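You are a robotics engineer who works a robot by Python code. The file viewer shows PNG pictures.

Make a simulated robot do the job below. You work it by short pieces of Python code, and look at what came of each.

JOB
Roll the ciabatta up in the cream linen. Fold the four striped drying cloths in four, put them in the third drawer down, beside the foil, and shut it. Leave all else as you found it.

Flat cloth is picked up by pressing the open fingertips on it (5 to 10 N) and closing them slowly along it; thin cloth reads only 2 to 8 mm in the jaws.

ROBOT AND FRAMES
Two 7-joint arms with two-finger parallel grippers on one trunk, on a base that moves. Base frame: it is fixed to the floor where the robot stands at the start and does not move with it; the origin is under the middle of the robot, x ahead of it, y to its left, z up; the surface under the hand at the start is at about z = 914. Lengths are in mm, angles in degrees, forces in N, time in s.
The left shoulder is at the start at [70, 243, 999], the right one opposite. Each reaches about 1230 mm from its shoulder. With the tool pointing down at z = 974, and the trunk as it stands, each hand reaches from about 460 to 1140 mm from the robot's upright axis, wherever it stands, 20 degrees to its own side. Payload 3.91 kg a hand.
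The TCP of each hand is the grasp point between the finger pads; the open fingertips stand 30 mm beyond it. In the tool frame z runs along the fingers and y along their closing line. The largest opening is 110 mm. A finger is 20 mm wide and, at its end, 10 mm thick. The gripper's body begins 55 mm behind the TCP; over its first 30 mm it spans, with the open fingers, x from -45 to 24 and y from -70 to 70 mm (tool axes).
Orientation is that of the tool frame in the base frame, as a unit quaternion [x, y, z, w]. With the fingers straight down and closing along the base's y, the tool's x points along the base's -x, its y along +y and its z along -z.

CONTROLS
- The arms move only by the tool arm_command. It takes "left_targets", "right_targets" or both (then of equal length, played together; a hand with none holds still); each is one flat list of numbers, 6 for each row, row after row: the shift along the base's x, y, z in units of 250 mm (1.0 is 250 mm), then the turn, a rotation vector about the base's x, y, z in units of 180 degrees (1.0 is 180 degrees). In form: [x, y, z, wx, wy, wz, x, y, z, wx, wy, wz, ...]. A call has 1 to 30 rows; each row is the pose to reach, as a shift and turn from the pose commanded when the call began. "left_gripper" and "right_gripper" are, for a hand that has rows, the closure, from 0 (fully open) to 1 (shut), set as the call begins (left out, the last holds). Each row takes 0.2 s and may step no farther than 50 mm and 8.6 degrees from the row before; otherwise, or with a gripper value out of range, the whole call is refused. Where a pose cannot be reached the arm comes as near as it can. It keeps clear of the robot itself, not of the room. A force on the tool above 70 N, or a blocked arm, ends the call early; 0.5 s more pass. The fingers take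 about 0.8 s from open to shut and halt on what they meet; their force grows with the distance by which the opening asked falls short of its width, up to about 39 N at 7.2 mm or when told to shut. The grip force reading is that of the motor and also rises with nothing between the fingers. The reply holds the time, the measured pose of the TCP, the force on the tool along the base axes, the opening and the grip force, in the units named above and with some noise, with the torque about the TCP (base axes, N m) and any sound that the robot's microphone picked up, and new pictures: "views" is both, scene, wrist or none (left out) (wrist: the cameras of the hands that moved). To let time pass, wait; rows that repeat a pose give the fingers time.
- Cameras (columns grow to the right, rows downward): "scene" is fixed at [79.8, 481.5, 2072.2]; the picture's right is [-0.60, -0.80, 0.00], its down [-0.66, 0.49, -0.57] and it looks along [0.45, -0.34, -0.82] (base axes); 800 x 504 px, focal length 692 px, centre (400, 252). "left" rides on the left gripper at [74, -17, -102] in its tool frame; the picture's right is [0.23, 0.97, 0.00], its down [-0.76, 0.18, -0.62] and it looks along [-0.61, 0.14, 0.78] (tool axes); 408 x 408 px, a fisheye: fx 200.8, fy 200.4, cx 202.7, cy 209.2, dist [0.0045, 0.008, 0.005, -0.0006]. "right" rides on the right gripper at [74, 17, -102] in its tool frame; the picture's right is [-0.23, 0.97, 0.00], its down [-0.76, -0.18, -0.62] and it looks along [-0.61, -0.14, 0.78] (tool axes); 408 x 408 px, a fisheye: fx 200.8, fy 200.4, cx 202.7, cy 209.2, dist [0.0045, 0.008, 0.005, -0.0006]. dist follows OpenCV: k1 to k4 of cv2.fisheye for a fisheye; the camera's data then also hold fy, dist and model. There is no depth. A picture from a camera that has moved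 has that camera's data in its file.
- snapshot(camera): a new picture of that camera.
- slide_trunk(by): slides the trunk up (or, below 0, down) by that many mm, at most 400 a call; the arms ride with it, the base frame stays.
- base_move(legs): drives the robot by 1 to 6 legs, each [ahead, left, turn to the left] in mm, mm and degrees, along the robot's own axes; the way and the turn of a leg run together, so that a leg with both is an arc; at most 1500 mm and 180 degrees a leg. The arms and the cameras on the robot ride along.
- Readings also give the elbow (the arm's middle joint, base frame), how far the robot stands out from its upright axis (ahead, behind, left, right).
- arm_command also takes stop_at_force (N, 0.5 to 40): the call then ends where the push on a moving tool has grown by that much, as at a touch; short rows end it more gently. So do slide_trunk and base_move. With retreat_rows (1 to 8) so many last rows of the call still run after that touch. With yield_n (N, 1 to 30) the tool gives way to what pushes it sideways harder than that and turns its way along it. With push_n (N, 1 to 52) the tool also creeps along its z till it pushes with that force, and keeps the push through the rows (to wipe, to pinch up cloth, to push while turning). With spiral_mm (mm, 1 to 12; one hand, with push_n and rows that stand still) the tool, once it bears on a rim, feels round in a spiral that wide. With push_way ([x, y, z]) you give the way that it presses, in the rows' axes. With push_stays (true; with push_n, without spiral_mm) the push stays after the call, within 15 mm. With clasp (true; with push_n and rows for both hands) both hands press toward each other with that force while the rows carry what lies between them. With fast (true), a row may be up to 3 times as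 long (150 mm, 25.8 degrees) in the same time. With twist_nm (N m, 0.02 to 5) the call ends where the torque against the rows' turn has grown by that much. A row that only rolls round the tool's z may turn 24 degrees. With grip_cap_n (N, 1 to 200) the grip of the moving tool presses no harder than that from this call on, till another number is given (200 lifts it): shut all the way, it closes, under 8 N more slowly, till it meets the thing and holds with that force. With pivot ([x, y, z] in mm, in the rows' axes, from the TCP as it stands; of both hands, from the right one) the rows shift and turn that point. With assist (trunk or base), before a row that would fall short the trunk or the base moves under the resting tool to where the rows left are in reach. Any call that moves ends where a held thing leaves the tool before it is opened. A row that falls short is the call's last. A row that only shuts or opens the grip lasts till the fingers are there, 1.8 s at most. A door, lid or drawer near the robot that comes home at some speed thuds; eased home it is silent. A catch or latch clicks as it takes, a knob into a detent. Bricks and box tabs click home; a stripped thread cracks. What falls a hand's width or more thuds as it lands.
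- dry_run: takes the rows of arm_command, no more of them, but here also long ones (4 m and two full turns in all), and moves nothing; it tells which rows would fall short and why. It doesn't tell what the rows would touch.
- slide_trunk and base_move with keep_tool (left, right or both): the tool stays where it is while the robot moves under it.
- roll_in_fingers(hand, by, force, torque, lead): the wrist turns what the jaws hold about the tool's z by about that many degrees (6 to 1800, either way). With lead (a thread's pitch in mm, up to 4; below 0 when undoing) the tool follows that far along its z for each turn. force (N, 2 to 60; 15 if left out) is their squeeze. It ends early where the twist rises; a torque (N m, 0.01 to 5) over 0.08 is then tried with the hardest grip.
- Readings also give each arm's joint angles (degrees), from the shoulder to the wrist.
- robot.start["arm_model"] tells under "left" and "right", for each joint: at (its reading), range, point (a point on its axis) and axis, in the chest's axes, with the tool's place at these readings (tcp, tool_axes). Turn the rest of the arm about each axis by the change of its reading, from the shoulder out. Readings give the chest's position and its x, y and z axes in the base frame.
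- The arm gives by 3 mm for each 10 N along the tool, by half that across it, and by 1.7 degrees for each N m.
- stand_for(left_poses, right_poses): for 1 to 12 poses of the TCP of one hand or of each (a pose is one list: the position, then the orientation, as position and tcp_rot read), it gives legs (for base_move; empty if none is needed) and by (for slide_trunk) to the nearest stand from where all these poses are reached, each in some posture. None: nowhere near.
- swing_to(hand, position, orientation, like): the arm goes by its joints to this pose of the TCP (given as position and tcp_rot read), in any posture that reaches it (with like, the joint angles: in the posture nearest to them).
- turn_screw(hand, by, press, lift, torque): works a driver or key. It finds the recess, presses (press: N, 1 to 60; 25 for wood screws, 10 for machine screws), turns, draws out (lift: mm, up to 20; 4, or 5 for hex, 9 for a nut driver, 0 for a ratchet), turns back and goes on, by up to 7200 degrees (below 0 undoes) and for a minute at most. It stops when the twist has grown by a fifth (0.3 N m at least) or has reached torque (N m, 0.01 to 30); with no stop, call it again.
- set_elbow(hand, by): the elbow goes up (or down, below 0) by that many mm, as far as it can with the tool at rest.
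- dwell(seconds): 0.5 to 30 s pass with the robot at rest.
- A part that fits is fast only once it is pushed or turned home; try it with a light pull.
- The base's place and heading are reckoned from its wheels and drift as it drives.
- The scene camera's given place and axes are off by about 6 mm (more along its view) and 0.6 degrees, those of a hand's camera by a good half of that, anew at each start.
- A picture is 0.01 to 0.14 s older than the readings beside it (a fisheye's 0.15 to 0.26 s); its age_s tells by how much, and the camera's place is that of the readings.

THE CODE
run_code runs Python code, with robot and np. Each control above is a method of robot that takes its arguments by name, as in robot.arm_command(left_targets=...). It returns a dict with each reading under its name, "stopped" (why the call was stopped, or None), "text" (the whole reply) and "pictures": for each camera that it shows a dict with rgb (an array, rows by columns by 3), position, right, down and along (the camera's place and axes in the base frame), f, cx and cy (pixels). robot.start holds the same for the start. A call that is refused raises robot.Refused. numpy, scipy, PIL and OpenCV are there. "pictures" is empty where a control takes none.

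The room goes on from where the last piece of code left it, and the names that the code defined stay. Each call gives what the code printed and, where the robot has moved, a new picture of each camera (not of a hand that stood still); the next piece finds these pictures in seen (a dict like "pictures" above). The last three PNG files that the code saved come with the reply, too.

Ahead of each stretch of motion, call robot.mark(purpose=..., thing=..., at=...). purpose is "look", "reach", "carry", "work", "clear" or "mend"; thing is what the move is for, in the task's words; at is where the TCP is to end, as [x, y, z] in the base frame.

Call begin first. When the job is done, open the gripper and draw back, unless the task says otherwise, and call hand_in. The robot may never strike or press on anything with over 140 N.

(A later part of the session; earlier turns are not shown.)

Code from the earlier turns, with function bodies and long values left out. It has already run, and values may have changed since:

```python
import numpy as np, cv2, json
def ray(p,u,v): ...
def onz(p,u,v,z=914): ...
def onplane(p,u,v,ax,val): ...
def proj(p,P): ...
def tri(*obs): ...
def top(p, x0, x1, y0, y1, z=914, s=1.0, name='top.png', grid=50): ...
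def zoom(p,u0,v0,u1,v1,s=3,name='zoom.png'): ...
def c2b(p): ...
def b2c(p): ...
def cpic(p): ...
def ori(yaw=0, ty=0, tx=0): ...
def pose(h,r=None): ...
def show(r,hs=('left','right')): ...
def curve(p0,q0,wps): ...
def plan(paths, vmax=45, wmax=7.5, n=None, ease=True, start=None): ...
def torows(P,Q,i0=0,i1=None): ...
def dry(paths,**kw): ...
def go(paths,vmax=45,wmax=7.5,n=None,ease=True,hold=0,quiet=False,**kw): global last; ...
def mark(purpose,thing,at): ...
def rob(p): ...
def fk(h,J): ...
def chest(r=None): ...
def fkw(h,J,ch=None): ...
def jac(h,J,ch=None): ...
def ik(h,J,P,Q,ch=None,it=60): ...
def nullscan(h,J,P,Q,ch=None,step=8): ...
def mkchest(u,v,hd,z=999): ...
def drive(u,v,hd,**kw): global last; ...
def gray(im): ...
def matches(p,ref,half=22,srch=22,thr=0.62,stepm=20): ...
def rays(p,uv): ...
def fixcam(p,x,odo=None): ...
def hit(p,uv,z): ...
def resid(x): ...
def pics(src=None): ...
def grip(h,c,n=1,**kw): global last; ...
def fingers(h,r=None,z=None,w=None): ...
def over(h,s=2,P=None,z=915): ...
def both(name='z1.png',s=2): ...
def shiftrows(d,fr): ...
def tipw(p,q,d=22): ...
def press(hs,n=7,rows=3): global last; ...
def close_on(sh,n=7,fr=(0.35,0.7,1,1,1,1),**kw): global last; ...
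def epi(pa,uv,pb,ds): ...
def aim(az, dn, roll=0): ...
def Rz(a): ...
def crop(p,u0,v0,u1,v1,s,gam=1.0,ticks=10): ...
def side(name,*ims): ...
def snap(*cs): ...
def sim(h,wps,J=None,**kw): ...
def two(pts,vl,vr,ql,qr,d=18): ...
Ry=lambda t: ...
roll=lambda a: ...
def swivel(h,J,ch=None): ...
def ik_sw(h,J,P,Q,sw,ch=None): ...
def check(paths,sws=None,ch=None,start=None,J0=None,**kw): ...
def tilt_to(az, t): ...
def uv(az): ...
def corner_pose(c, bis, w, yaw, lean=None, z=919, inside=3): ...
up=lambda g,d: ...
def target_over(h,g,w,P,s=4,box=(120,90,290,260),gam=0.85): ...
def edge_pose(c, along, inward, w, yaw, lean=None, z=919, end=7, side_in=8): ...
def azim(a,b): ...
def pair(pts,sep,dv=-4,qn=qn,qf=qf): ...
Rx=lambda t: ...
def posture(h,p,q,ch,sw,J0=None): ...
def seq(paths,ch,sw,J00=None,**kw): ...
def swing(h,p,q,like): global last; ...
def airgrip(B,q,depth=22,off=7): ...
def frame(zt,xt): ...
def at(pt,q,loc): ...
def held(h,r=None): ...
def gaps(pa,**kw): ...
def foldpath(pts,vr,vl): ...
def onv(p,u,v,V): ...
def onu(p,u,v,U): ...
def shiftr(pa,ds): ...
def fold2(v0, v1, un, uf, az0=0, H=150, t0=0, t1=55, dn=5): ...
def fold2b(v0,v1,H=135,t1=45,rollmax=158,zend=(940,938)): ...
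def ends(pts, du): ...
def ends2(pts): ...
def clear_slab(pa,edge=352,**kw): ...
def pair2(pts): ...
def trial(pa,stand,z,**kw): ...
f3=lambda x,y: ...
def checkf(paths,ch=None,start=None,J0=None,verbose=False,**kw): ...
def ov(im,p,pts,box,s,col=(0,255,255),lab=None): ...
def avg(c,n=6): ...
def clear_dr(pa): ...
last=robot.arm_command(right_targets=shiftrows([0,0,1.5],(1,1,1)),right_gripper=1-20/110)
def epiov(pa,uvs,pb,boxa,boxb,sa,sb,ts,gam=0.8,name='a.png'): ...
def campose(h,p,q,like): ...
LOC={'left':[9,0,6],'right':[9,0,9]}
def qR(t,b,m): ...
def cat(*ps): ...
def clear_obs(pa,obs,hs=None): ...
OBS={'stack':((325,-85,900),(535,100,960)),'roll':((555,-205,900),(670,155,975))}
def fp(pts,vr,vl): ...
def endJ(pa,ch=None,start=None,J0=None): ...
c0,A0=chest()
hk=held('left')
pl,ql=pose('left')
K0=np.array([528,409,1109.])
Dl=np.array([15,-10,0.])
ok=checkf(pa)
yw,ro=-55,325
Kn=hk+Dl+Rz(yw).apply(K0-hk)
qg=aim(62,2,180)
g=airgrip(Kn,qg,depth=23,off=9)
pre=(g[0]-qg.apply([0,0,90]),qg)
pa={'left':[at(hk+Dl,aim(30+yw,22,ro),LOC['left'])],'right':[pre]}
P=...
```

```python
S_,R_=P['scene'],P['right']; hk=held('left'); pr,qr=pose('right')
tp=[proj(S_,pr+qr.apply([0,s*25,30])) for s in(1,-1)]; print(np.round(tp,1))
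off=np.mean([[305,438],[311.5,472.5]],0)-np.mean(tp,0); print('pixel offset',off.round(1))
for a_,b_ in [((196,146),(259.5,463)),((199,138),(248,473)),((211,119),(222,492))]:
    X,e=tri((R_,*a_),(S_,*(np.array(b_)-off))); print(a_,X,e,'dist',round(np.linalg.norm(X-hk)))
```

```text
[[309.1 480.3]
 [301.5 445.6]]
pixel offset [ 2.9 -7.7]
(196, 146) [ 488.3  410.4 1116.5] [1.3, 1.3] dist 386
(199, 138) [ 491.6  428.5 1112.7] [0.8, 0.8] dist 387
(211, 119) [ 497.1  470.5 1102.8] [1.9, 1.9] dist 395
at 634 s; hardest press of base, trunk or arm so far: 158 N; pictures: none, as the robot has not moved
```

```python
K=np.array([487.5,410.5,1116.]); qg=aim(66,4,180); g=airgrip(K,qg,depth=23,off=9)
g=(g[0]+np.array([-2,0,0]),qg)
pa={'right':[(g[0]-qg.apply([0,0,42]),qg),g]}
checkf(pa)
r=go(pa,vmax=22,hold=1,quiet=True,right_gripper=1-36/110)
P0={k:avg(k,2) for k in('right','scene')}
side('a.png',crop(P0['right'],140,110,280,250,5,0.7),crop(P0['scene'],200,420,320,504,7,0.7))
show(last,['right'])
```

```text
right free end [ 61.  30. -78.  90. -23. -17.  89.] min [ 54.  30. -78.  90. -28. -24.  89.] max [ 61.  37. -75. 102. -23. -17.  89.] elb [ 308. -257. 1185.] ['sing']
right [ 483.7  404.9 1125.5] z [ 0.41  0.91 -0.07] y [-0.91  0.41  0.01] F [0.4 0.  0.1] w 35.9 g 0.0 elb [ 306. -265. 1192.] J [ 61.  31. -78.  92. -22. -18.  88.]
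t 635.8 stopped None base [-352.  -30.] 24.5 chest z 1415.4
   right joints allow a turn about the tool's z of: [210.0, -340.0] | hardest press of base, trunk or arm so far: 158 N | stops so far: 3
at 636 s; hardest press of base, trunk or arm so far: 158 N; pictures: scene, right, a.png
```

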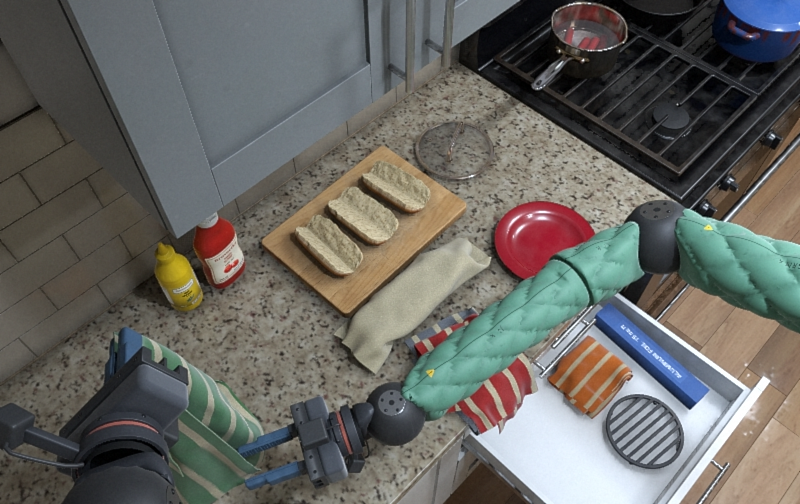

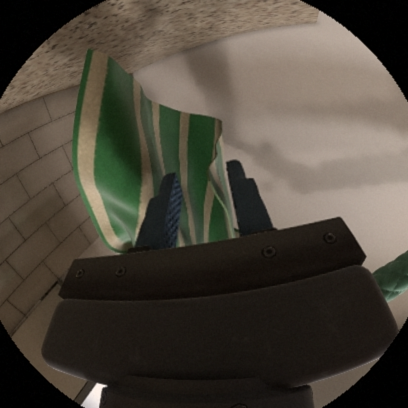

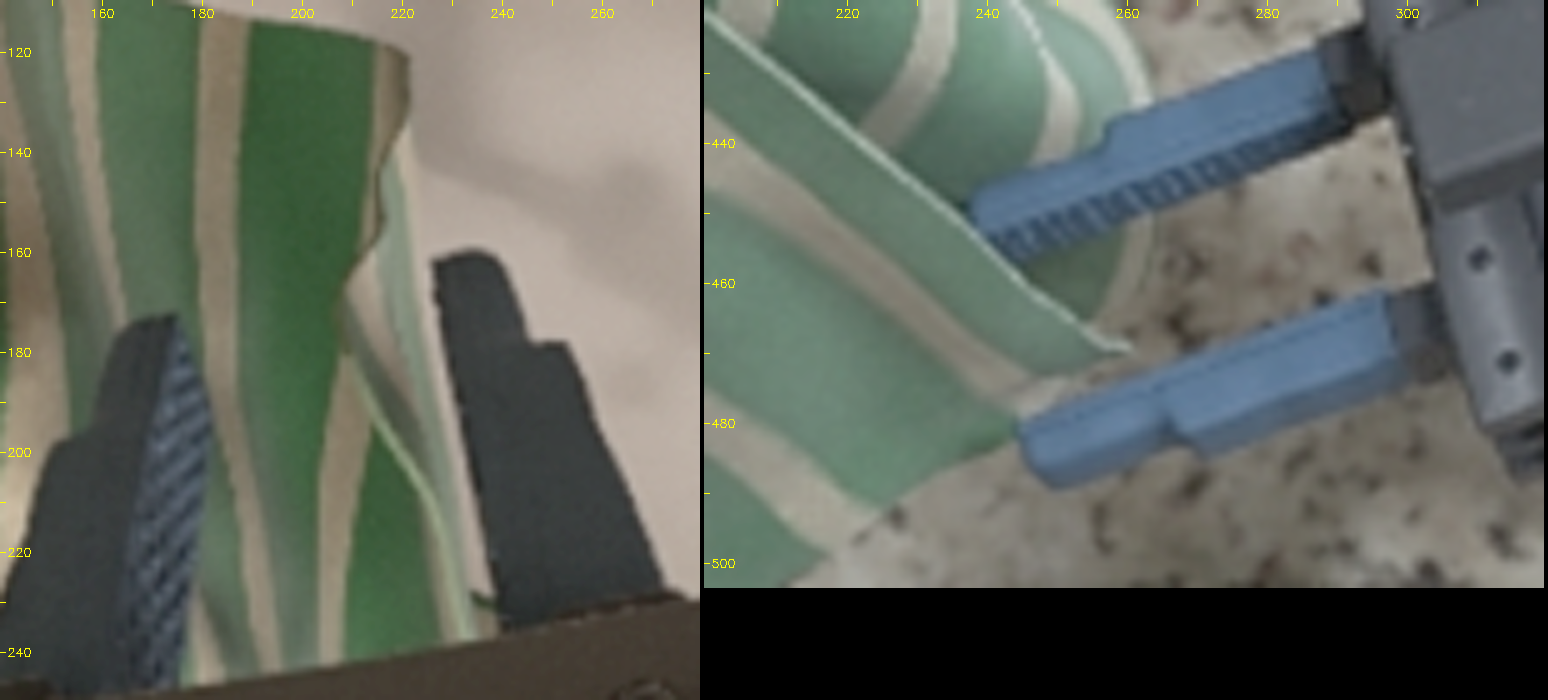

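```python
X,e=tri((P0['right'],208,180),(P0['scene'],*(np.array([260.5,469.5])-off))); pr,qr=pose('right'); print(X,e,'in tool',qr.inv().apply(X-pr).round())
grip('right',1,n=6,grip_cap_n=35)
P={k:avg(k,2) for k in('right','scene')}
side('a.png',crop(P['right'],140,110,280,250,5,0.7),crop(P['scene'],200,420,320,504,7,0.7))
print(np.linalg.norm(held('left')-held('right')))
```

```text
[ 481.8  414.  1115.6] [0.1, 0.1] in tool [9. 5. 8.]
right [ 483.2  404.4 1125.1] z [ 0.41  0.91 -0.07] y [-0.91  0.41  0.  ] F [ 0.1 -0.   0.1] w 1.9 g 38.9 elb [ 305. -266. 1191.] J [ 61.  31. -78.  92. -22. -18.  88.]
t 638.4 stopped None base [-352.  -30.] 24.5 chest z 1415.4
   right joints allow a turn about the tool's z of: [210.0, -340.0] | hardest press of base, trunk or arm so far: 158 N | stops so far: 3
386.1914845549889
at 638 s; hardest press of base, trunk or arm so far: 158 N; pictures: scene, right, a.png
```

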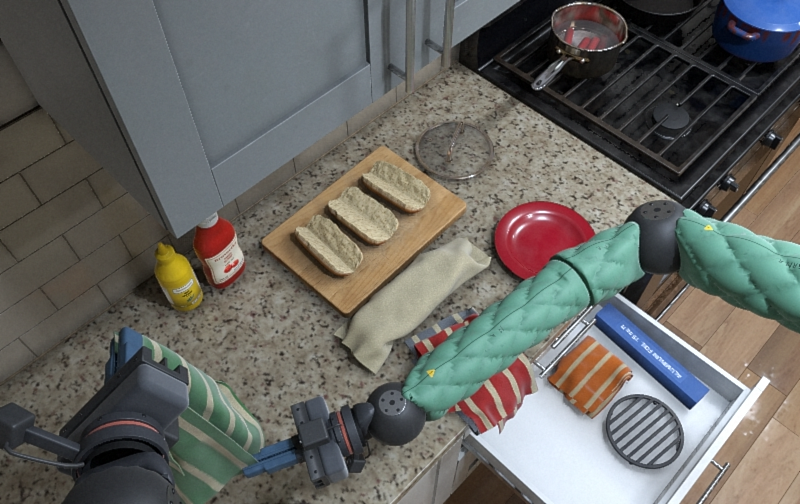

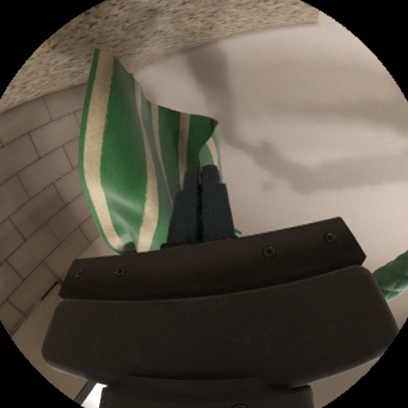

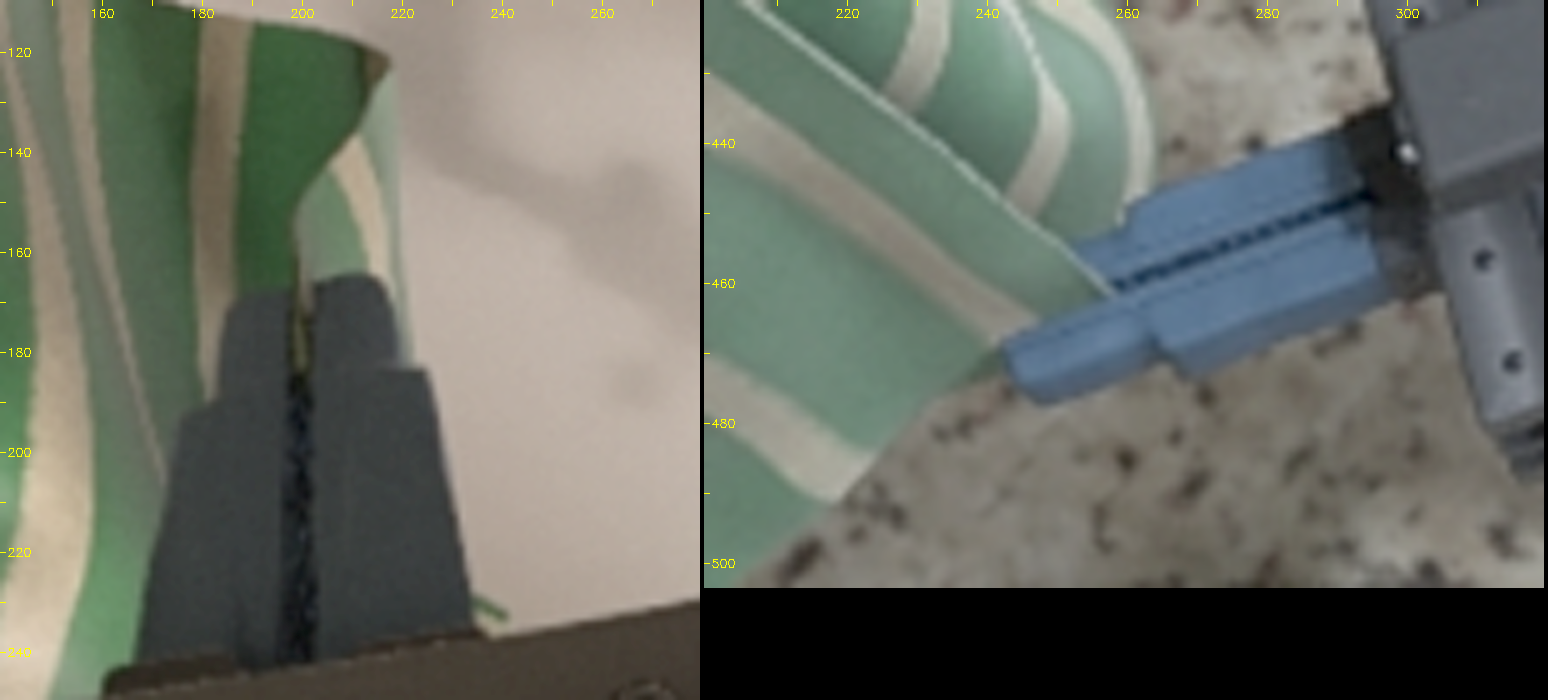

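```python
LOC={'left':[9,0,6],'right':[9,0,8]}
VR,VL=166,552
def fp(pts,vr,vl,lr=6):
    return {'right':[at([u,vr,z],Rx(lr)*Ry(t)*ori(90),LOC['right']) for u,z,t in pts],'left':[at([u,vl,z],Ry(t)*ori(-90,0,-3),LOC['left']) for u,z,t in pts]}
spread={'right':[at([460,310,1145],aim(45,20,158),LOC['right']),at([400,200,1235],aim(22,42,122),LOC['right']),at([325,VR,1330],Rx(6)*Ry(-34)*ori(90),LOC['right'])],
        'left':[at([490,500,1460],aim(-18,32,312),LOC['left']),at([415,535,1400],aim(-8,45,290),LOC['left']),at([325,VL-4,1330],Ry(-34)*ori(-90,0,-3),LOC['left'])]}
print(gaps(spread)); checkf(spread,verbose=True); Je=endJ(spread)
layp=[(342,1125,-22),(420,1092,-8),(490,1052,2),(555,1000,8)]
backp=[(535,1012,2),(470,1012,-16),(410,992,-33),(368,962,-46),(341,941,-52)]
rest=cat(fp(layp,VR,VL),fp(backp,VR,VL))
for dz in (100,150):
    ch2=(c0-[0,0,dz],A0); st={h:(spread[h][-1][0]-[0,0,dz],spread[h][-1][1]) for h in spread}
    print('dz',dz); checkf(rest,ch=ch2,start=st,J0=Je,verbose=(dz==150))
```

```text
[386. 384. 380. 375. 371. 369. 368. 369. 371. 373. 374. 374. 376. 380. 382.]
right free end [ 117.   37. -111.  125.   72.  -82.   25.] min [  61.   30. -114.   90.  -22.  -82.   25.] max [117.  39. -78. 125.  72. -17.  89.] elb [ 315. -318. 1612.] ['sing']
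[[  61   30  -78   90  -22  -17   89  309 -257 1186  406  231 1139]
 [  75   36  -96  101   -7  -36   79  343 -290 1294  363  198 1185]
 [  89   38 -107  112   15  -55   61  354 -311 1399  314  168 1258]
 [ 104   39 -113  120   39  -69   43  344 -321 1505  273  150 1353]
 [ 114   38 -112  124   62  -78   30  325 -323 1581  234  151 1450]]
left free end [ 82.  53. -72. 106.  76. -72. -62.] min [  82.   36.  -72.   85.   75.  -72. -149.] max [ 86.  53. -64. 106.  87. -44. -62.] elb [-232.  745. 1380.] []
[[  84   36  -64   85   87  -44 -149  -89  680 1383  356  540 1563]
 [  85   38  -67   88   83  -48 -135 -107  691 1392  340  543 1562]
 [  86   42  -69   92   78  -54 -116 -133  706 1398  315  546 1555]
 [  86   46  -71   97   75  -62  -94 -165  722 1398  282  546 1541]
 [  84   50  -71  103   75  -69  -72 -208  737 1387  239  547 1511]]
dz 100
right free end [  96.   27. -128.  120.   30.  -87.   48.] min [  94.   27. -128.   80.   30.  -87.  -25.] max [ 117.   40. -109.  125.  105.  -62.   48.] elb [ 362. -214. 1343.] []
left free end [ 59.  53. -77. 103.  41. -36. -51.] min [ 59.  11. -84.  35.  41. -92. -91.] max [ 82.  53. -72. 106.  85. -36. -51.] elb [-276.  727. 1141.] []
dz 150
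right free end [ 100.   29. -127.  123.   33.  -88.   47.] min [  96.   29. -127.   81.   33.  -88.  -24.] max [ 117.   40. -108.  125.  106.  -66.   47.] elb [ 359. -225. 1329.] []
[[ 117   37 -111  125   72  -82   25  315 -318 1462  214  158 1344]
 [ 111   39 -111  119   80  -75   16  329 -331 1415  281  155 1305]
 [ 105   40 -109  101   96  -72   -6  341 -328 1365  440  154 1273]
 [  96   36 -108   81  106  -74  -24  356 -285 1307  572  154 1201]
 [ 101   38 -112   95   91  -67   -8  349 -311 1340  477  154 1208]
 [ 105   38 -118  111   66  -67   16  345 -310 1365  350  156 1182]
 [ 103   33 -124  120   42  -79   38  354 -263 1351  238  160 1110]]
left free end [ 62.  55. -76. 106.  45. -39. -52.] min [ 62.  12. -84.  36.  45. -95. -90.] max [ 85.  55. -72. 106.  86. -39. -52.] elb [-277.  734. 1114.] []
[[  82   53  -72  106   76  -72  -62 -232  744 1230  215  549 1343]
 [  83   47  -76   98   80  -80  -66 -181  727 1223  282  553 1303]
 [  85   31  -80   72   85  -91  -74  -49  651 1228  440  553 1271]
 [  84   12  -84   36   86  -95  -90   73  515 1217  572  553 1200]
 [  82   27  -81   64   83  -84  -78  -19  622 1201  477  553 1207]
 [  77   40  -79   87   73  -66  -69 -129  696 1174  351  553 1181]
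 [  69   51  -78  101   57  -47  -59 -229  729 1136  239  553 1109]]
at 638 s; hardest press of base, trunk or arm so far: 158 N; pictures: none, as the robot has not moved
```

```python
mark('work','green striped drying cloth',spread['left'][-1][0])
r=go(spread,vmax=32,hold=1)
if not r['stopped']:
    last=robot.slide_trunk(by=-150); show(last)
P={k:avg(k,1) for k in('right','left','scene')}
```

```text
right [ 321.2  174.6 1338.2] z [ 0.56  0.09 -0.83] y [-0.83  0.06 -0.55] F [ 0.3 -0.  -0.3] w 1.9 g 38.8 elb [ 307. -326. 1616.] J [ 118.   37. -110.  126.   72.  -82.   26.]
left [ 322.2  539.3 1335.1] z [ 0.56 -0.05 -0.83] y [0.83 0.   0.56] F [1.1 0.  0.6] w 1.9 g 38.9 elb [-239.  741. 1383.] J [ 83.  53. -71. 107.  76. -72. -62.]
t 642.6 stopped None base [-352.  -30.] 24.5 chest z 1415.7
   left joints allow a turn about the tool's z of: [110.0, -240.0] | right joints allow a turn about the tool's z of: [150.0, -200.0] | hardest press of base, trunk or arm so far: 158 N | stops so far: 3
left [ 321.   538.6 1187.2] z [ 0.56 -0.05 -0.83] y [0.83 0.   0.56] F [ 1.1 -0.2  0.6] w 1.9 g 39.1 elb [-239.  741. 1235.] J [ 83.  53. -71. 107.  76. -72. -62.]
right [ 320.4  174.8 1189.3] z [ 0.56  0.09 -0.82] y [-0.83  0.06 -0.56] F [-0.2  0.  -0.4] w 1.9 g 39.2 elb [ 307. -325. 1468.] J [ 118.   37. -111.  125.   72.  -82.   25.]
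t 645.4 stopped None base [-352.  -30.] 24.5 chest z 1266.3
   hardest press of base, trunk or arm so far: 158 N | stops so far: 3
at 646 s; hardest press of base, trunk or arm so far: 158 N; pictures: scene, right, left
```

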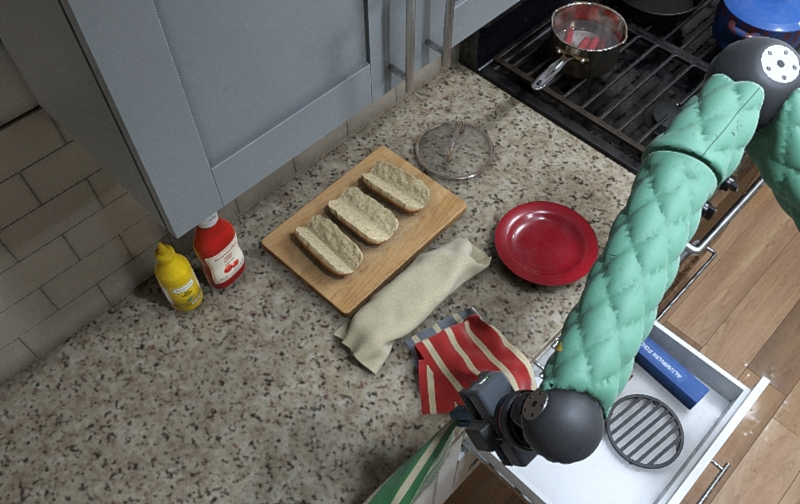

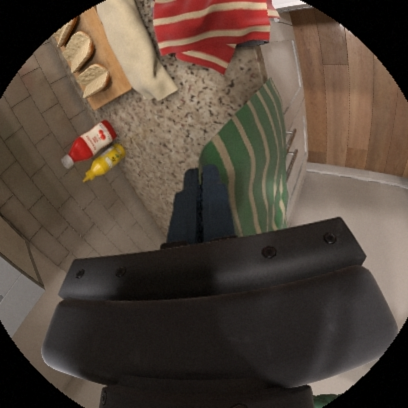

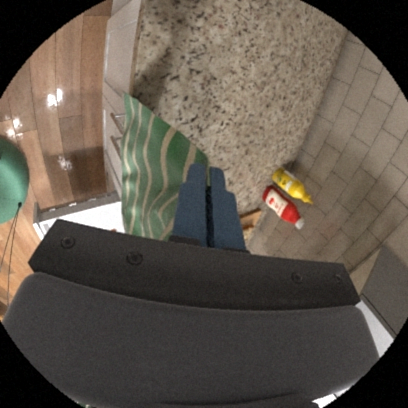

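```python
P={k:avg(k,2) for k in('right','left','scene')}
def onsphere(p,u,v,c,r):
    o,d=ray(p,u,v); b=d@(c-o); t=b+np.sqrt(max(0,b*b-np.sum((c-o)**2)+r*r)); return (o+t*d).round()
side('a.png',crop(P['right'],190,55,320,240,4.5,0.75),crop(P['left'],95,70,225,250,4.5,0.75))
print(onsphere(P['right'],270,79,held('right'),291),onsphere(P['left'],124,93,held('left'),291),held('right').round(),held('left').round())
```

```text
[357. 161. 893.] [346. 540. 892.] [ 325.  167. 1182.] [ 325.  547. 1182.]
at 646 s; hardest press of base, trunk or arm so far: 158 N; pictures: a.png
```

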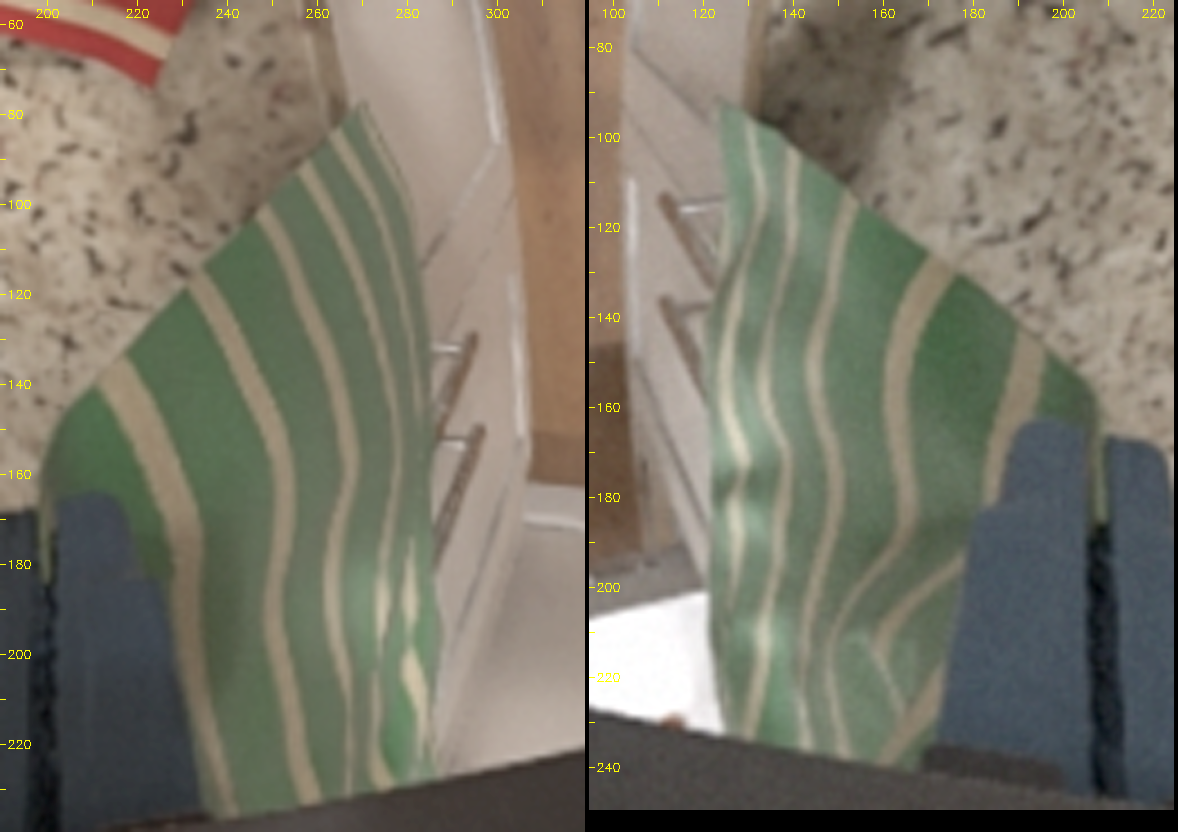

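```python
def fp(pts,vr,vl,lr=6):
    return {'right':[at([u+4,vr,z],Rx(lr)*Ry(t)*ori(90),LOC['right']) for u,z,t in pts],'left':[at([u-4,vl,z],Ry(t)*ori(-90,0,-3),LOC['left']) for u,z,t in pts]}
VR,VL=165,554
pa=fp([(348,1130,-22),(420,1092,-8),(495,1052,2),(575,1003,10)],VR,VL)
ok=checkf(pa); c=min(clear_slab(pa),clear_obs(pa,OBS))
if ok and c>12:
    mark('work','green striped drying cloth',pa['left'][-1][0])
    r=go(pa,vmax=24,hold=2)
    P={k:avg(k,2) for k in('right','left','scene')}
    side('a.png',top(P['right'],280,640,100,420,s=2,name=None),top(P['left'],280,640,300,620,s=2,name=None),top(P['scene'],280,640,100,420,s=2,name=None))
```

```text
right free end [  95.   33. -107.   73.  110.  -77.  -31.] min [  95.   33. -111.   73.   72.  -81.  -31.] max [ 117.   40. -107.  124.  110.  -72.   25.] elb [ 355. -264. 1298.] []
left free end [  86.   -1.  -85.   10.   85.  -97. -103.] min [  82.   -1.  -85.   10.   76.  -97. -103.] max [ 86.  52. -72. 106.  86. -72. -63.] elb [ 124.  404. 1230.] ['far']
right body clearance to the slab 137
left body clearance to the slab 136
right stack 119; right roll 76; left stack 419; left roll 357;
at 646 s; hardest press of base, trunk or arm so far: 158 N; pictures: none, as the robot has not moved
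```

```python
pa=fp([(348,1130,-24),(420,1092,-16),(495,1052,-12),(580,1003,-10)],VR,VL)
ok=checkf(pa); c=min(clear_slab(pa),clear_obs(pa,OBS)); checkf(cat(pa,fp([(600,995,-12)],VR,VL)))
if ok and c>12:
    mark('work','green striped drying cloth',pa['left'][-1][0])
    r=go(pa,vmax=24,hold=2)
    P={k:avg(k,2) for k in('right','left','scene')}
    side('a.png',top(P['right'],280,640,100,420,s=2,name=None),top(P['left'],280,640,300,620,s=2,name=None),top(P['scene'],280,640,100,420,s=2,name=None))
```

```text
right free end [  99.   36. -111.   84.   91.  -66.  -17.] min [  99.   36. -112.   84.   72.  -81.  -17.] max [ 117.   40. -111.  124.   91.  -66.   25.] elb [ 351. -288. 1323.] []
left free end [ 82.  17. -80.  46.  82. -80. -87.] min [ 82.  17. -80.  46.  76. -82. -87.] max [ 83.  52. -72. 106.  82. -72. -63.] elb [  41.  551. 1201.] []
right body clearance to the slab 137
left body clearance to the slab 136
right stack 102; right roll 84; left stack 414; left roll 359; 
right free end [  98.   35. -112.   81.   89.  -65.  -17.] min [  98.   35. -112.   81.   72.  -81.  -17.] max [ 117.   40. -111.  124.   91.  -65.   25.] elb [ 352. -281. 1318.] []
left free end [ 82.  14. -80.  41.  81. -78. -89.] min [ 82.  14. -80.  41.  76. -82. -89.] max [ 83.  52. -72. 106.  81. -72. -63.] elb [  55.  531. 1198.] []
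right [ 582.9  172.9 1010.1] z [ 0.17  0.11 -0.98] y [-0.98  0.02 -0.17] F [-0.1  0.  -0.2] w 1.9 g 39.0 elb [ 347. -301. 1325.] J [  99.   37. -110.   86.   90.  -67.  -15.]
left [ 576.3  543.8 1008.1] z [ 0.18 -0.05 -0.98] y [0.98 0.   0.18] F [0.5 0.2 0.6] w 1.9 g 38.3 elb [  29.  563. 1204.] J [ 82.  19. -80.  50.  81. -80. -84.]
t 650.6 stopped None base [-352.  -30.] 24.5 chest z 1265.5
   left joints allow a turn about the tool's z of: [80.0, -260.0] | right joints allow a turn about the tool's z of: [190.0, -150.0] | hardest press of base, trunk or arm so far: 158 N | stops so far: 3
at 651 s; hardest press of base, trunk or arm so far: 158 N; pictures: scene, right, left, a.png
```

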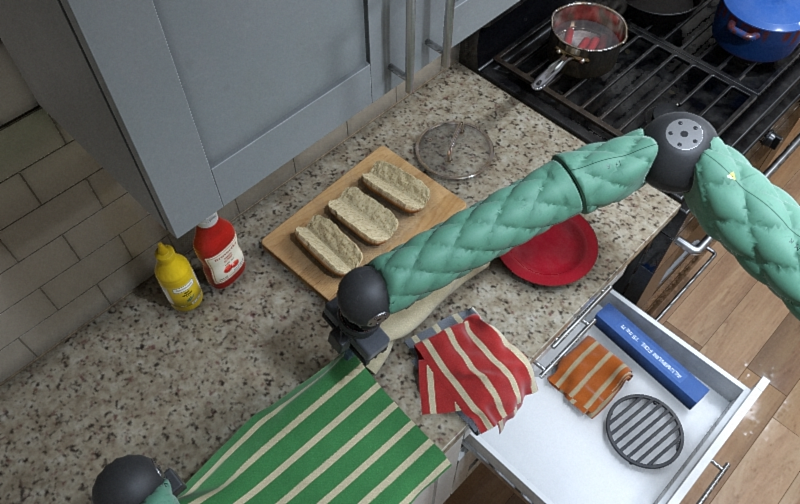

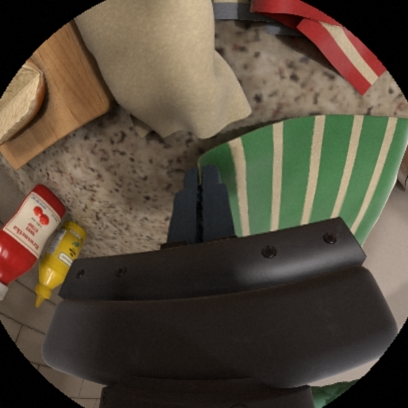

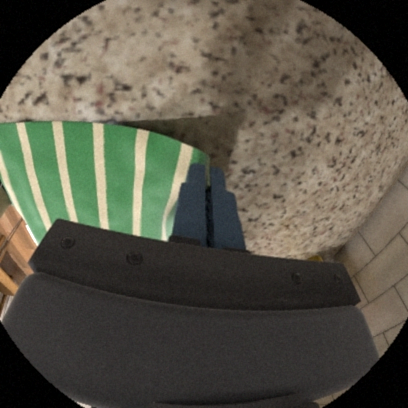

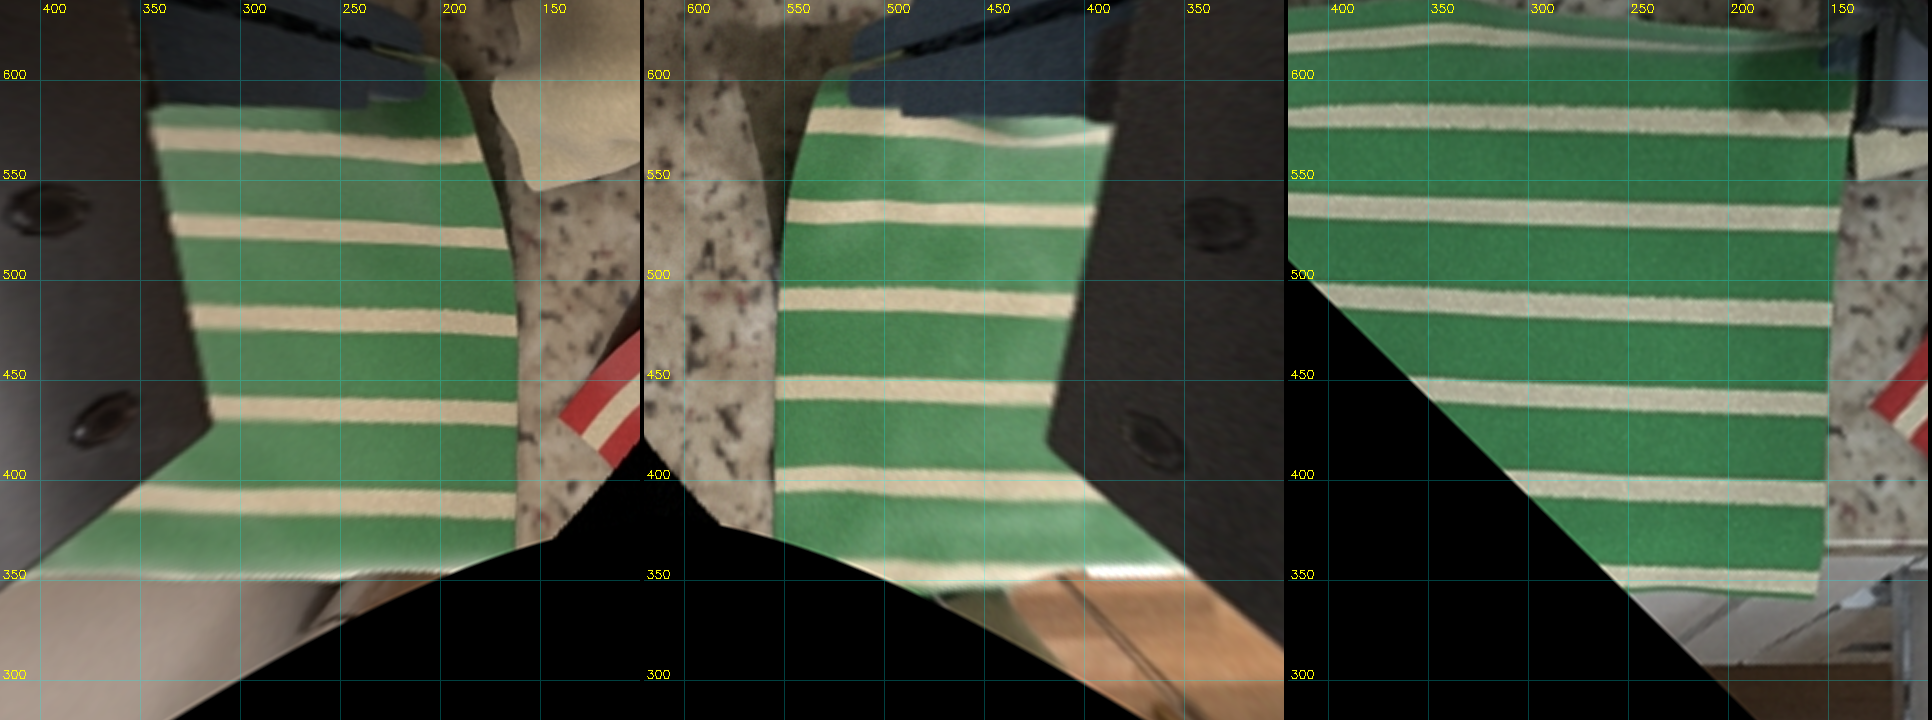

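```python
pl,ql=pose('left'); pr,qr=pose('right')
r=go({'right':[(pr+[15,4,0],qr)],'left':[(pl+[-9,3,0],ql)]},vmax=6,hold=2)
P={k:avg(k,2) for k in('right','left','scene')}
side('a.png',top(P['right'],280,640,100,420,s=2,name=None),top(P['left'],280,640,300,620,s=2,name=None),top(P['scene'],280,640,100,420,s=2,name=None))
```

```text
right [ 598.   176.9 1010.3] z [ 0.17  0.11 -0.98] y [-0.98  0.02 -0.17] F [-0.1  0.   0. ] w 1.9 g 39.0 elb [ 349. -291. 1325.] J [  99.   36. -110.   83.   91.  -66.  -17.]
left [ 567.5  546.8 1007.7] z [ 0.17 -0.05 -0.98] y [0.98 0.   0.17] F [0.7 0.3 0.7] w 1.9 g 39.1 elb [  20.  572. 1202.] J [ 82.  20. -80.  52.  81. -80. -84.]
t 652.2 stopped None base [-352.  -30.] 24.5 chest z 1265.3
   left joints allow a turn about the tool's z of: [80.0, -260.0] | right joints allow a turn about the tool's z of: [190.0, -150.0] | hardest press of base, trunk or arm so far: 158 N | stops so far: 3
at 653 s; hardest press of base, trunk or arm so far: 158 N; pictures: scene, right, left, a.png
```

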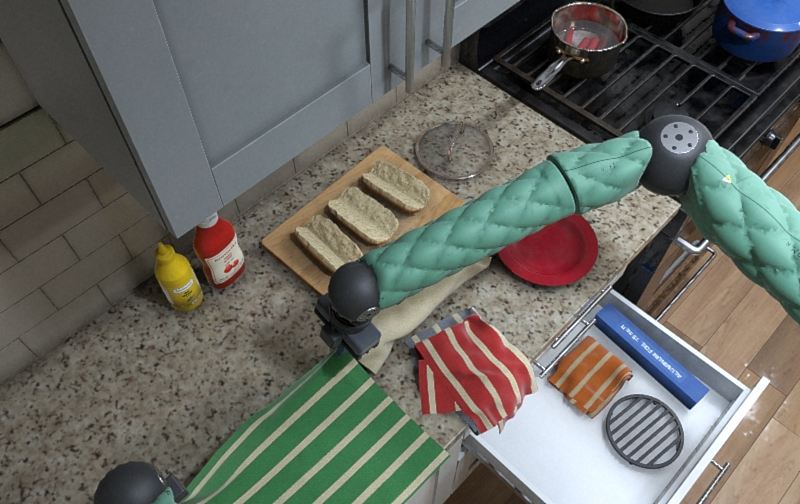

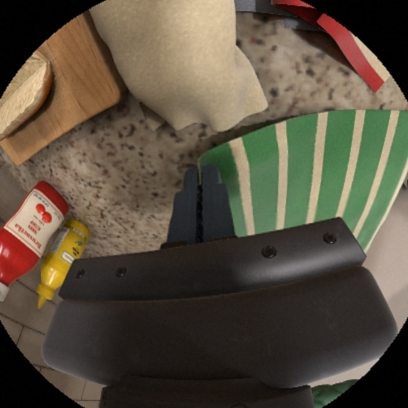

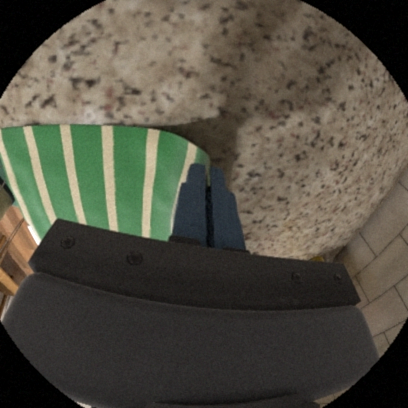

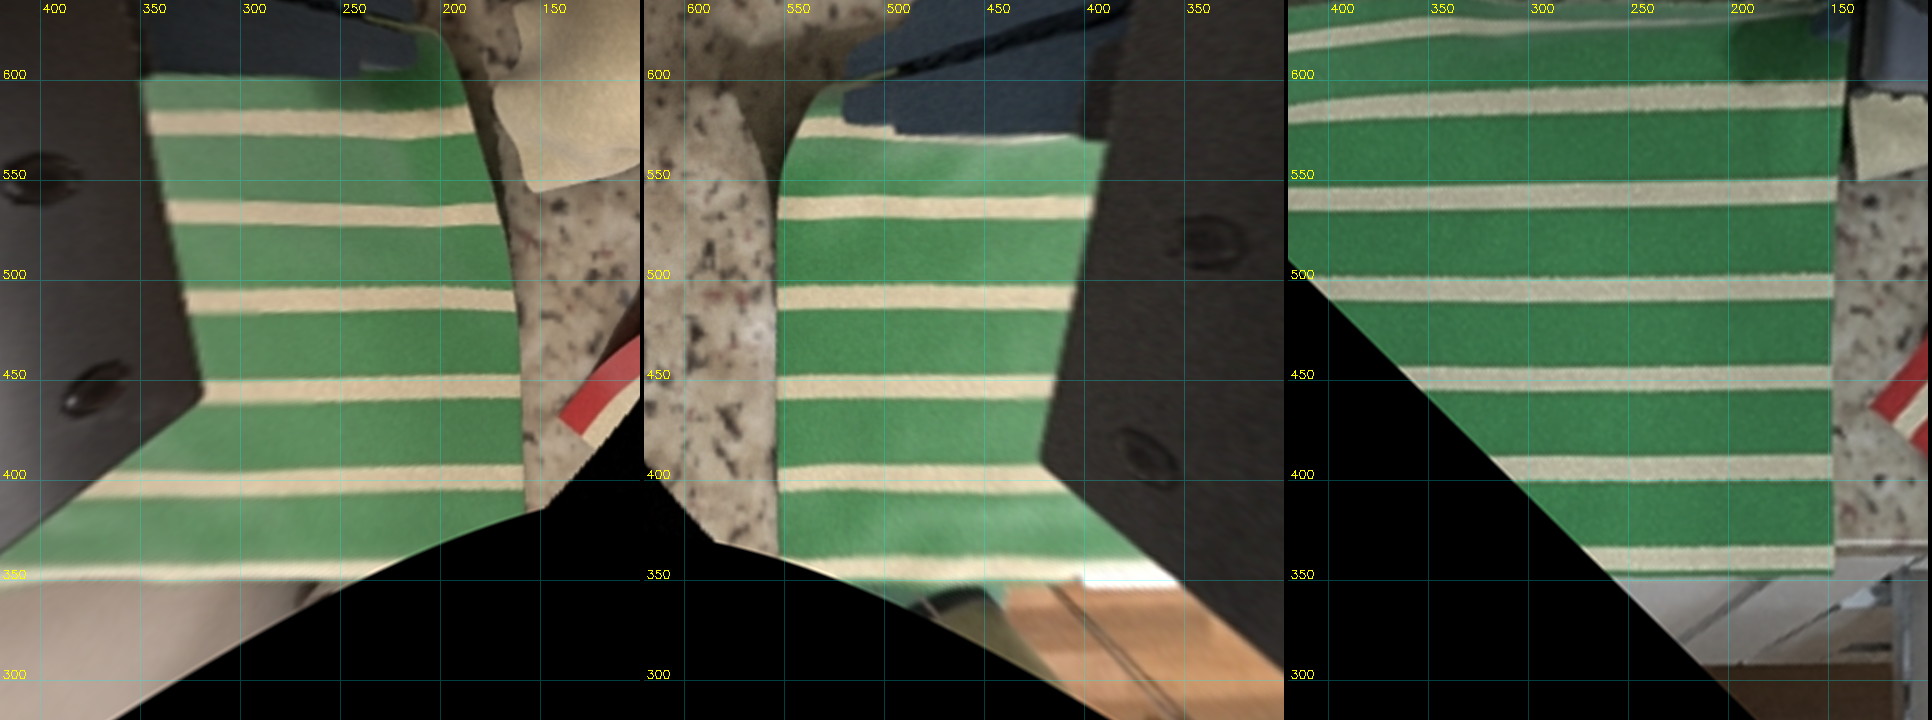

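```python
def fp(pts,vr,vl,lr=6,sk=0):
    return {'right':[at([u+sk,vr,z],Rx(lr)*Ry(t)*ori(90),LOC['right']) for u,z,t in pts],'left':[at([u-sk,vl,z],Ry(t)*ori(-90,0,-3),LOC['left']) for u,z,t in pts]}
VR,VL=162,552
pa=fp([(535,1006,-12),(470,1006,-22),(410,990,-35),(368,964,-46)],VR,VL)
ok=checkf(pa); c=min(clear_slab(pa),clear_obs(pa,OBS))
if ok and c>12:
    mark('work','green striped drying cloth',pa['left'][-1][0])
    r=go(pa,vmax=20,hold=2)
    P={k:avg(k,2) for k in('right','left','scene')}
    side('a.png',top(P['right'],280,560,100,380,s=2.2,name=None),top(P['left'],280,560,340,620,s=2.2,name=None),top(P['scene'],280,560,100,380,s=2.2,name=None))
```

```text
right free end [ 101.   33. -123.  121.   40.  -82.   39.] min [  98.   33. -123.   82.   40.  -82.  -18.] max [ 104.   38. -110.  121.   91.  -65.   39.] elb [ 356. -265. 1338.] []
left free end [ 66.  52. -76. 102.  54. -46. -58.] min [ 66.  19. -80.  49.  54. -80. -85.] max [ 82.  52. -76. 102.  81. -46. -58.] elb [-242.  728. 1127.] []
right body clearance to the slab 67
left body clearance to the slab 66
right stack 54; right roll 81; left stack 403; left roll 360; 
right [362.2 170.5 971.1] z [ 0.72  0.07 -0.69] y [-0.7   0.07 -0.72] F [0.1 0.3 0.1] w 1.9 g 39.4 elb [ 349. -274. 1337.] J [ 101.   33. -122.  122.   39.  -83.   38.]
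left [362.1 545.2 969.2] z [ 0.72 -0.06 -0.7 ] y [ 0.7  -0.    0.72] F [ 1.6 -0.3  0.9] w 1.9 g 39.6 elb [-251.  728. 1130.] J [ 67.  52. -76. 103.  54. -46. -58.]
t 656.5 stopped None base [-352.  -30.] 24.5 chest z 1265.1
   left joints allow a turn about the tool's z of: [170.0, -290.0] | right joints allow a turn about the tool's z of: [230.0, -230.0] | hardest press of base, trunk or arm so far: 158 N | stops so far: 3
at 657 s; hardest press of base, trunk or arm so far: 158 N; pictures: scene, right, left, a.png
```

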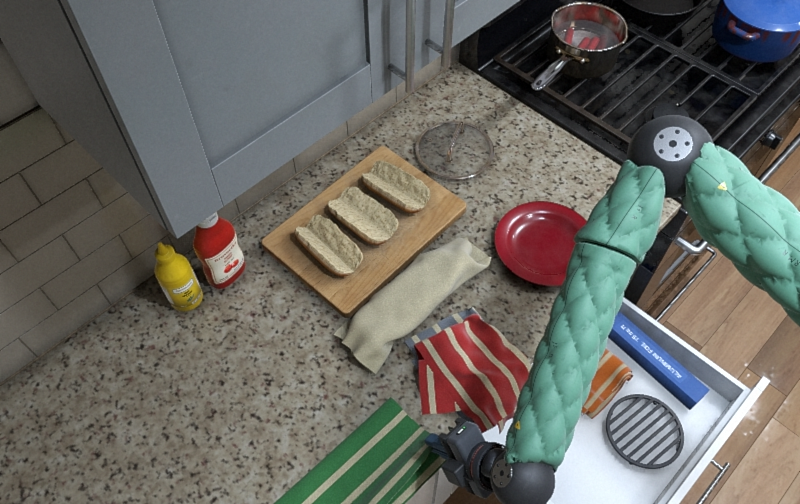

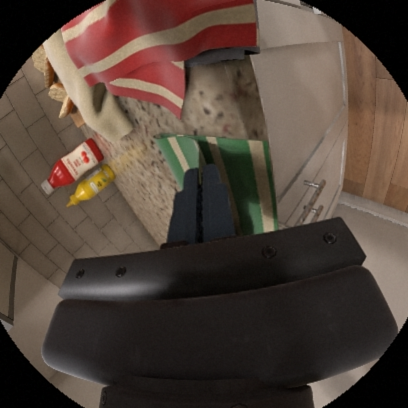

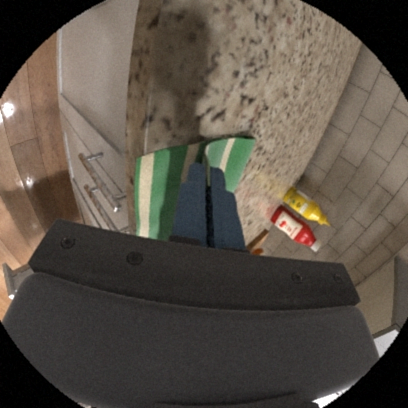

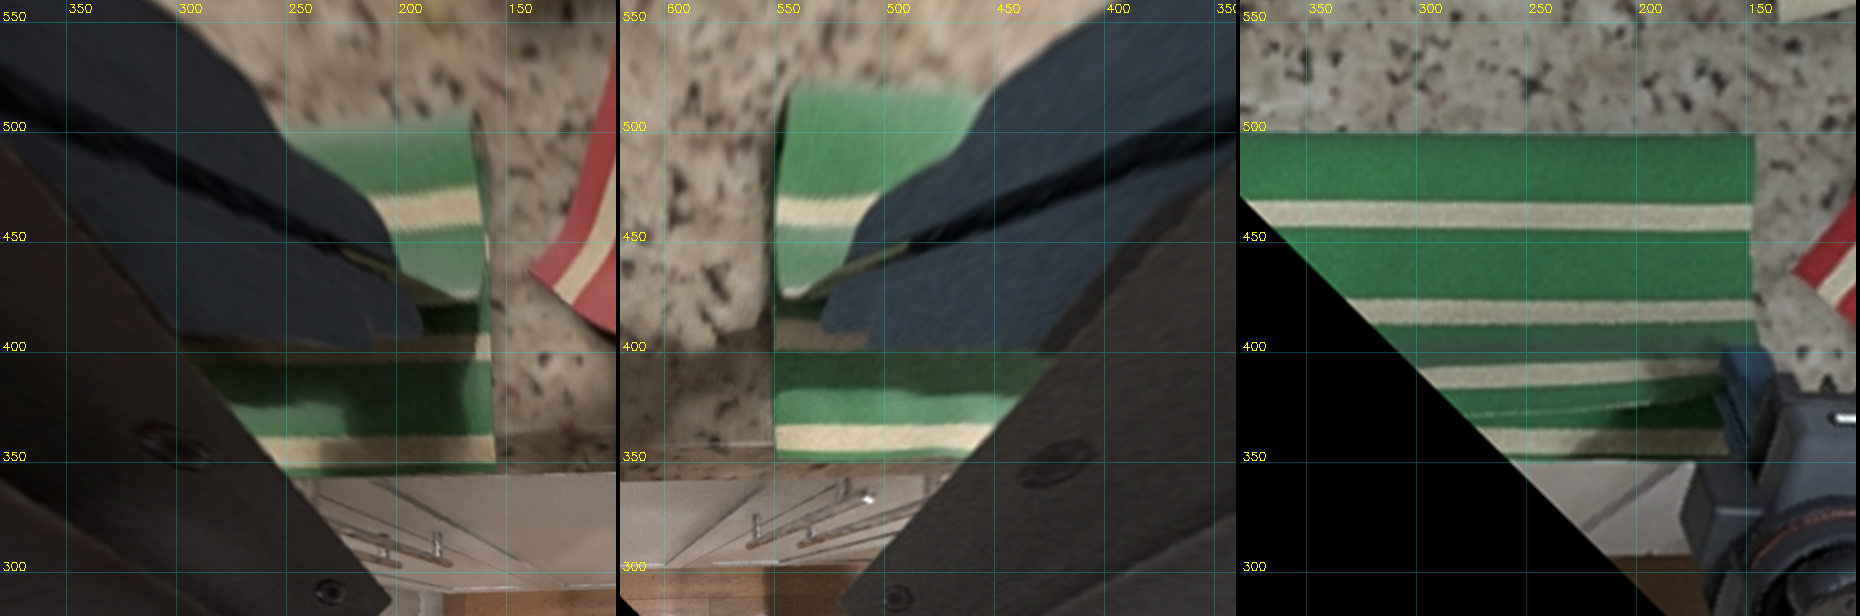

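```python
pa=fp([(369,944,-52)],VR-2,VL-1)
c=clear_slab(pa)
r=go(pa,vmax=12,quiet=True)
last=robot.arm_command(left_targets=[0.]*12+shiftrows([-12,0,0],(0.3,0.65,1,1)),push_n=3,push_way=[0,0,-1]); show(last,['left'])
P={k:avg(k,2) for k in('left','right')}
side('a.png',top(P['right'],280,560,100,380,s=2.2,name=None),top(P['left'],280,560,340,620,s=2.2,name=None),crop(P['left'],100,110,280,250,4,0.7))
print(held('left').round(),held('right').round())
```

```text
right body clearance to the slab 54
left body clearance to the slab 52
left [352.1 542.6 945.8] z [ 0.79 -0.06 -0.61] y [ 0.61 -0.    0.79] F [ 1.8 -0.6  1. ] w 1.9 g 38.8 elb [-273.  726. 1107.] J [ 62.  53. -74. 105.  45. -39. -54.]
t 659.4 stopped None base [-352.  -30.] 24.5 chest z 1265.6
   left joints allow a turn about the tool's z of: [200.0, -290.0] | hardest press of base, trunk or arm so far: 158 N | stops so far: 3
[357. 551. 942.] [369. 160. 944.]
at 660 s; hardest press of base, trunk or arm so far: 158 N; pictures: scene, right, left, a.png
```

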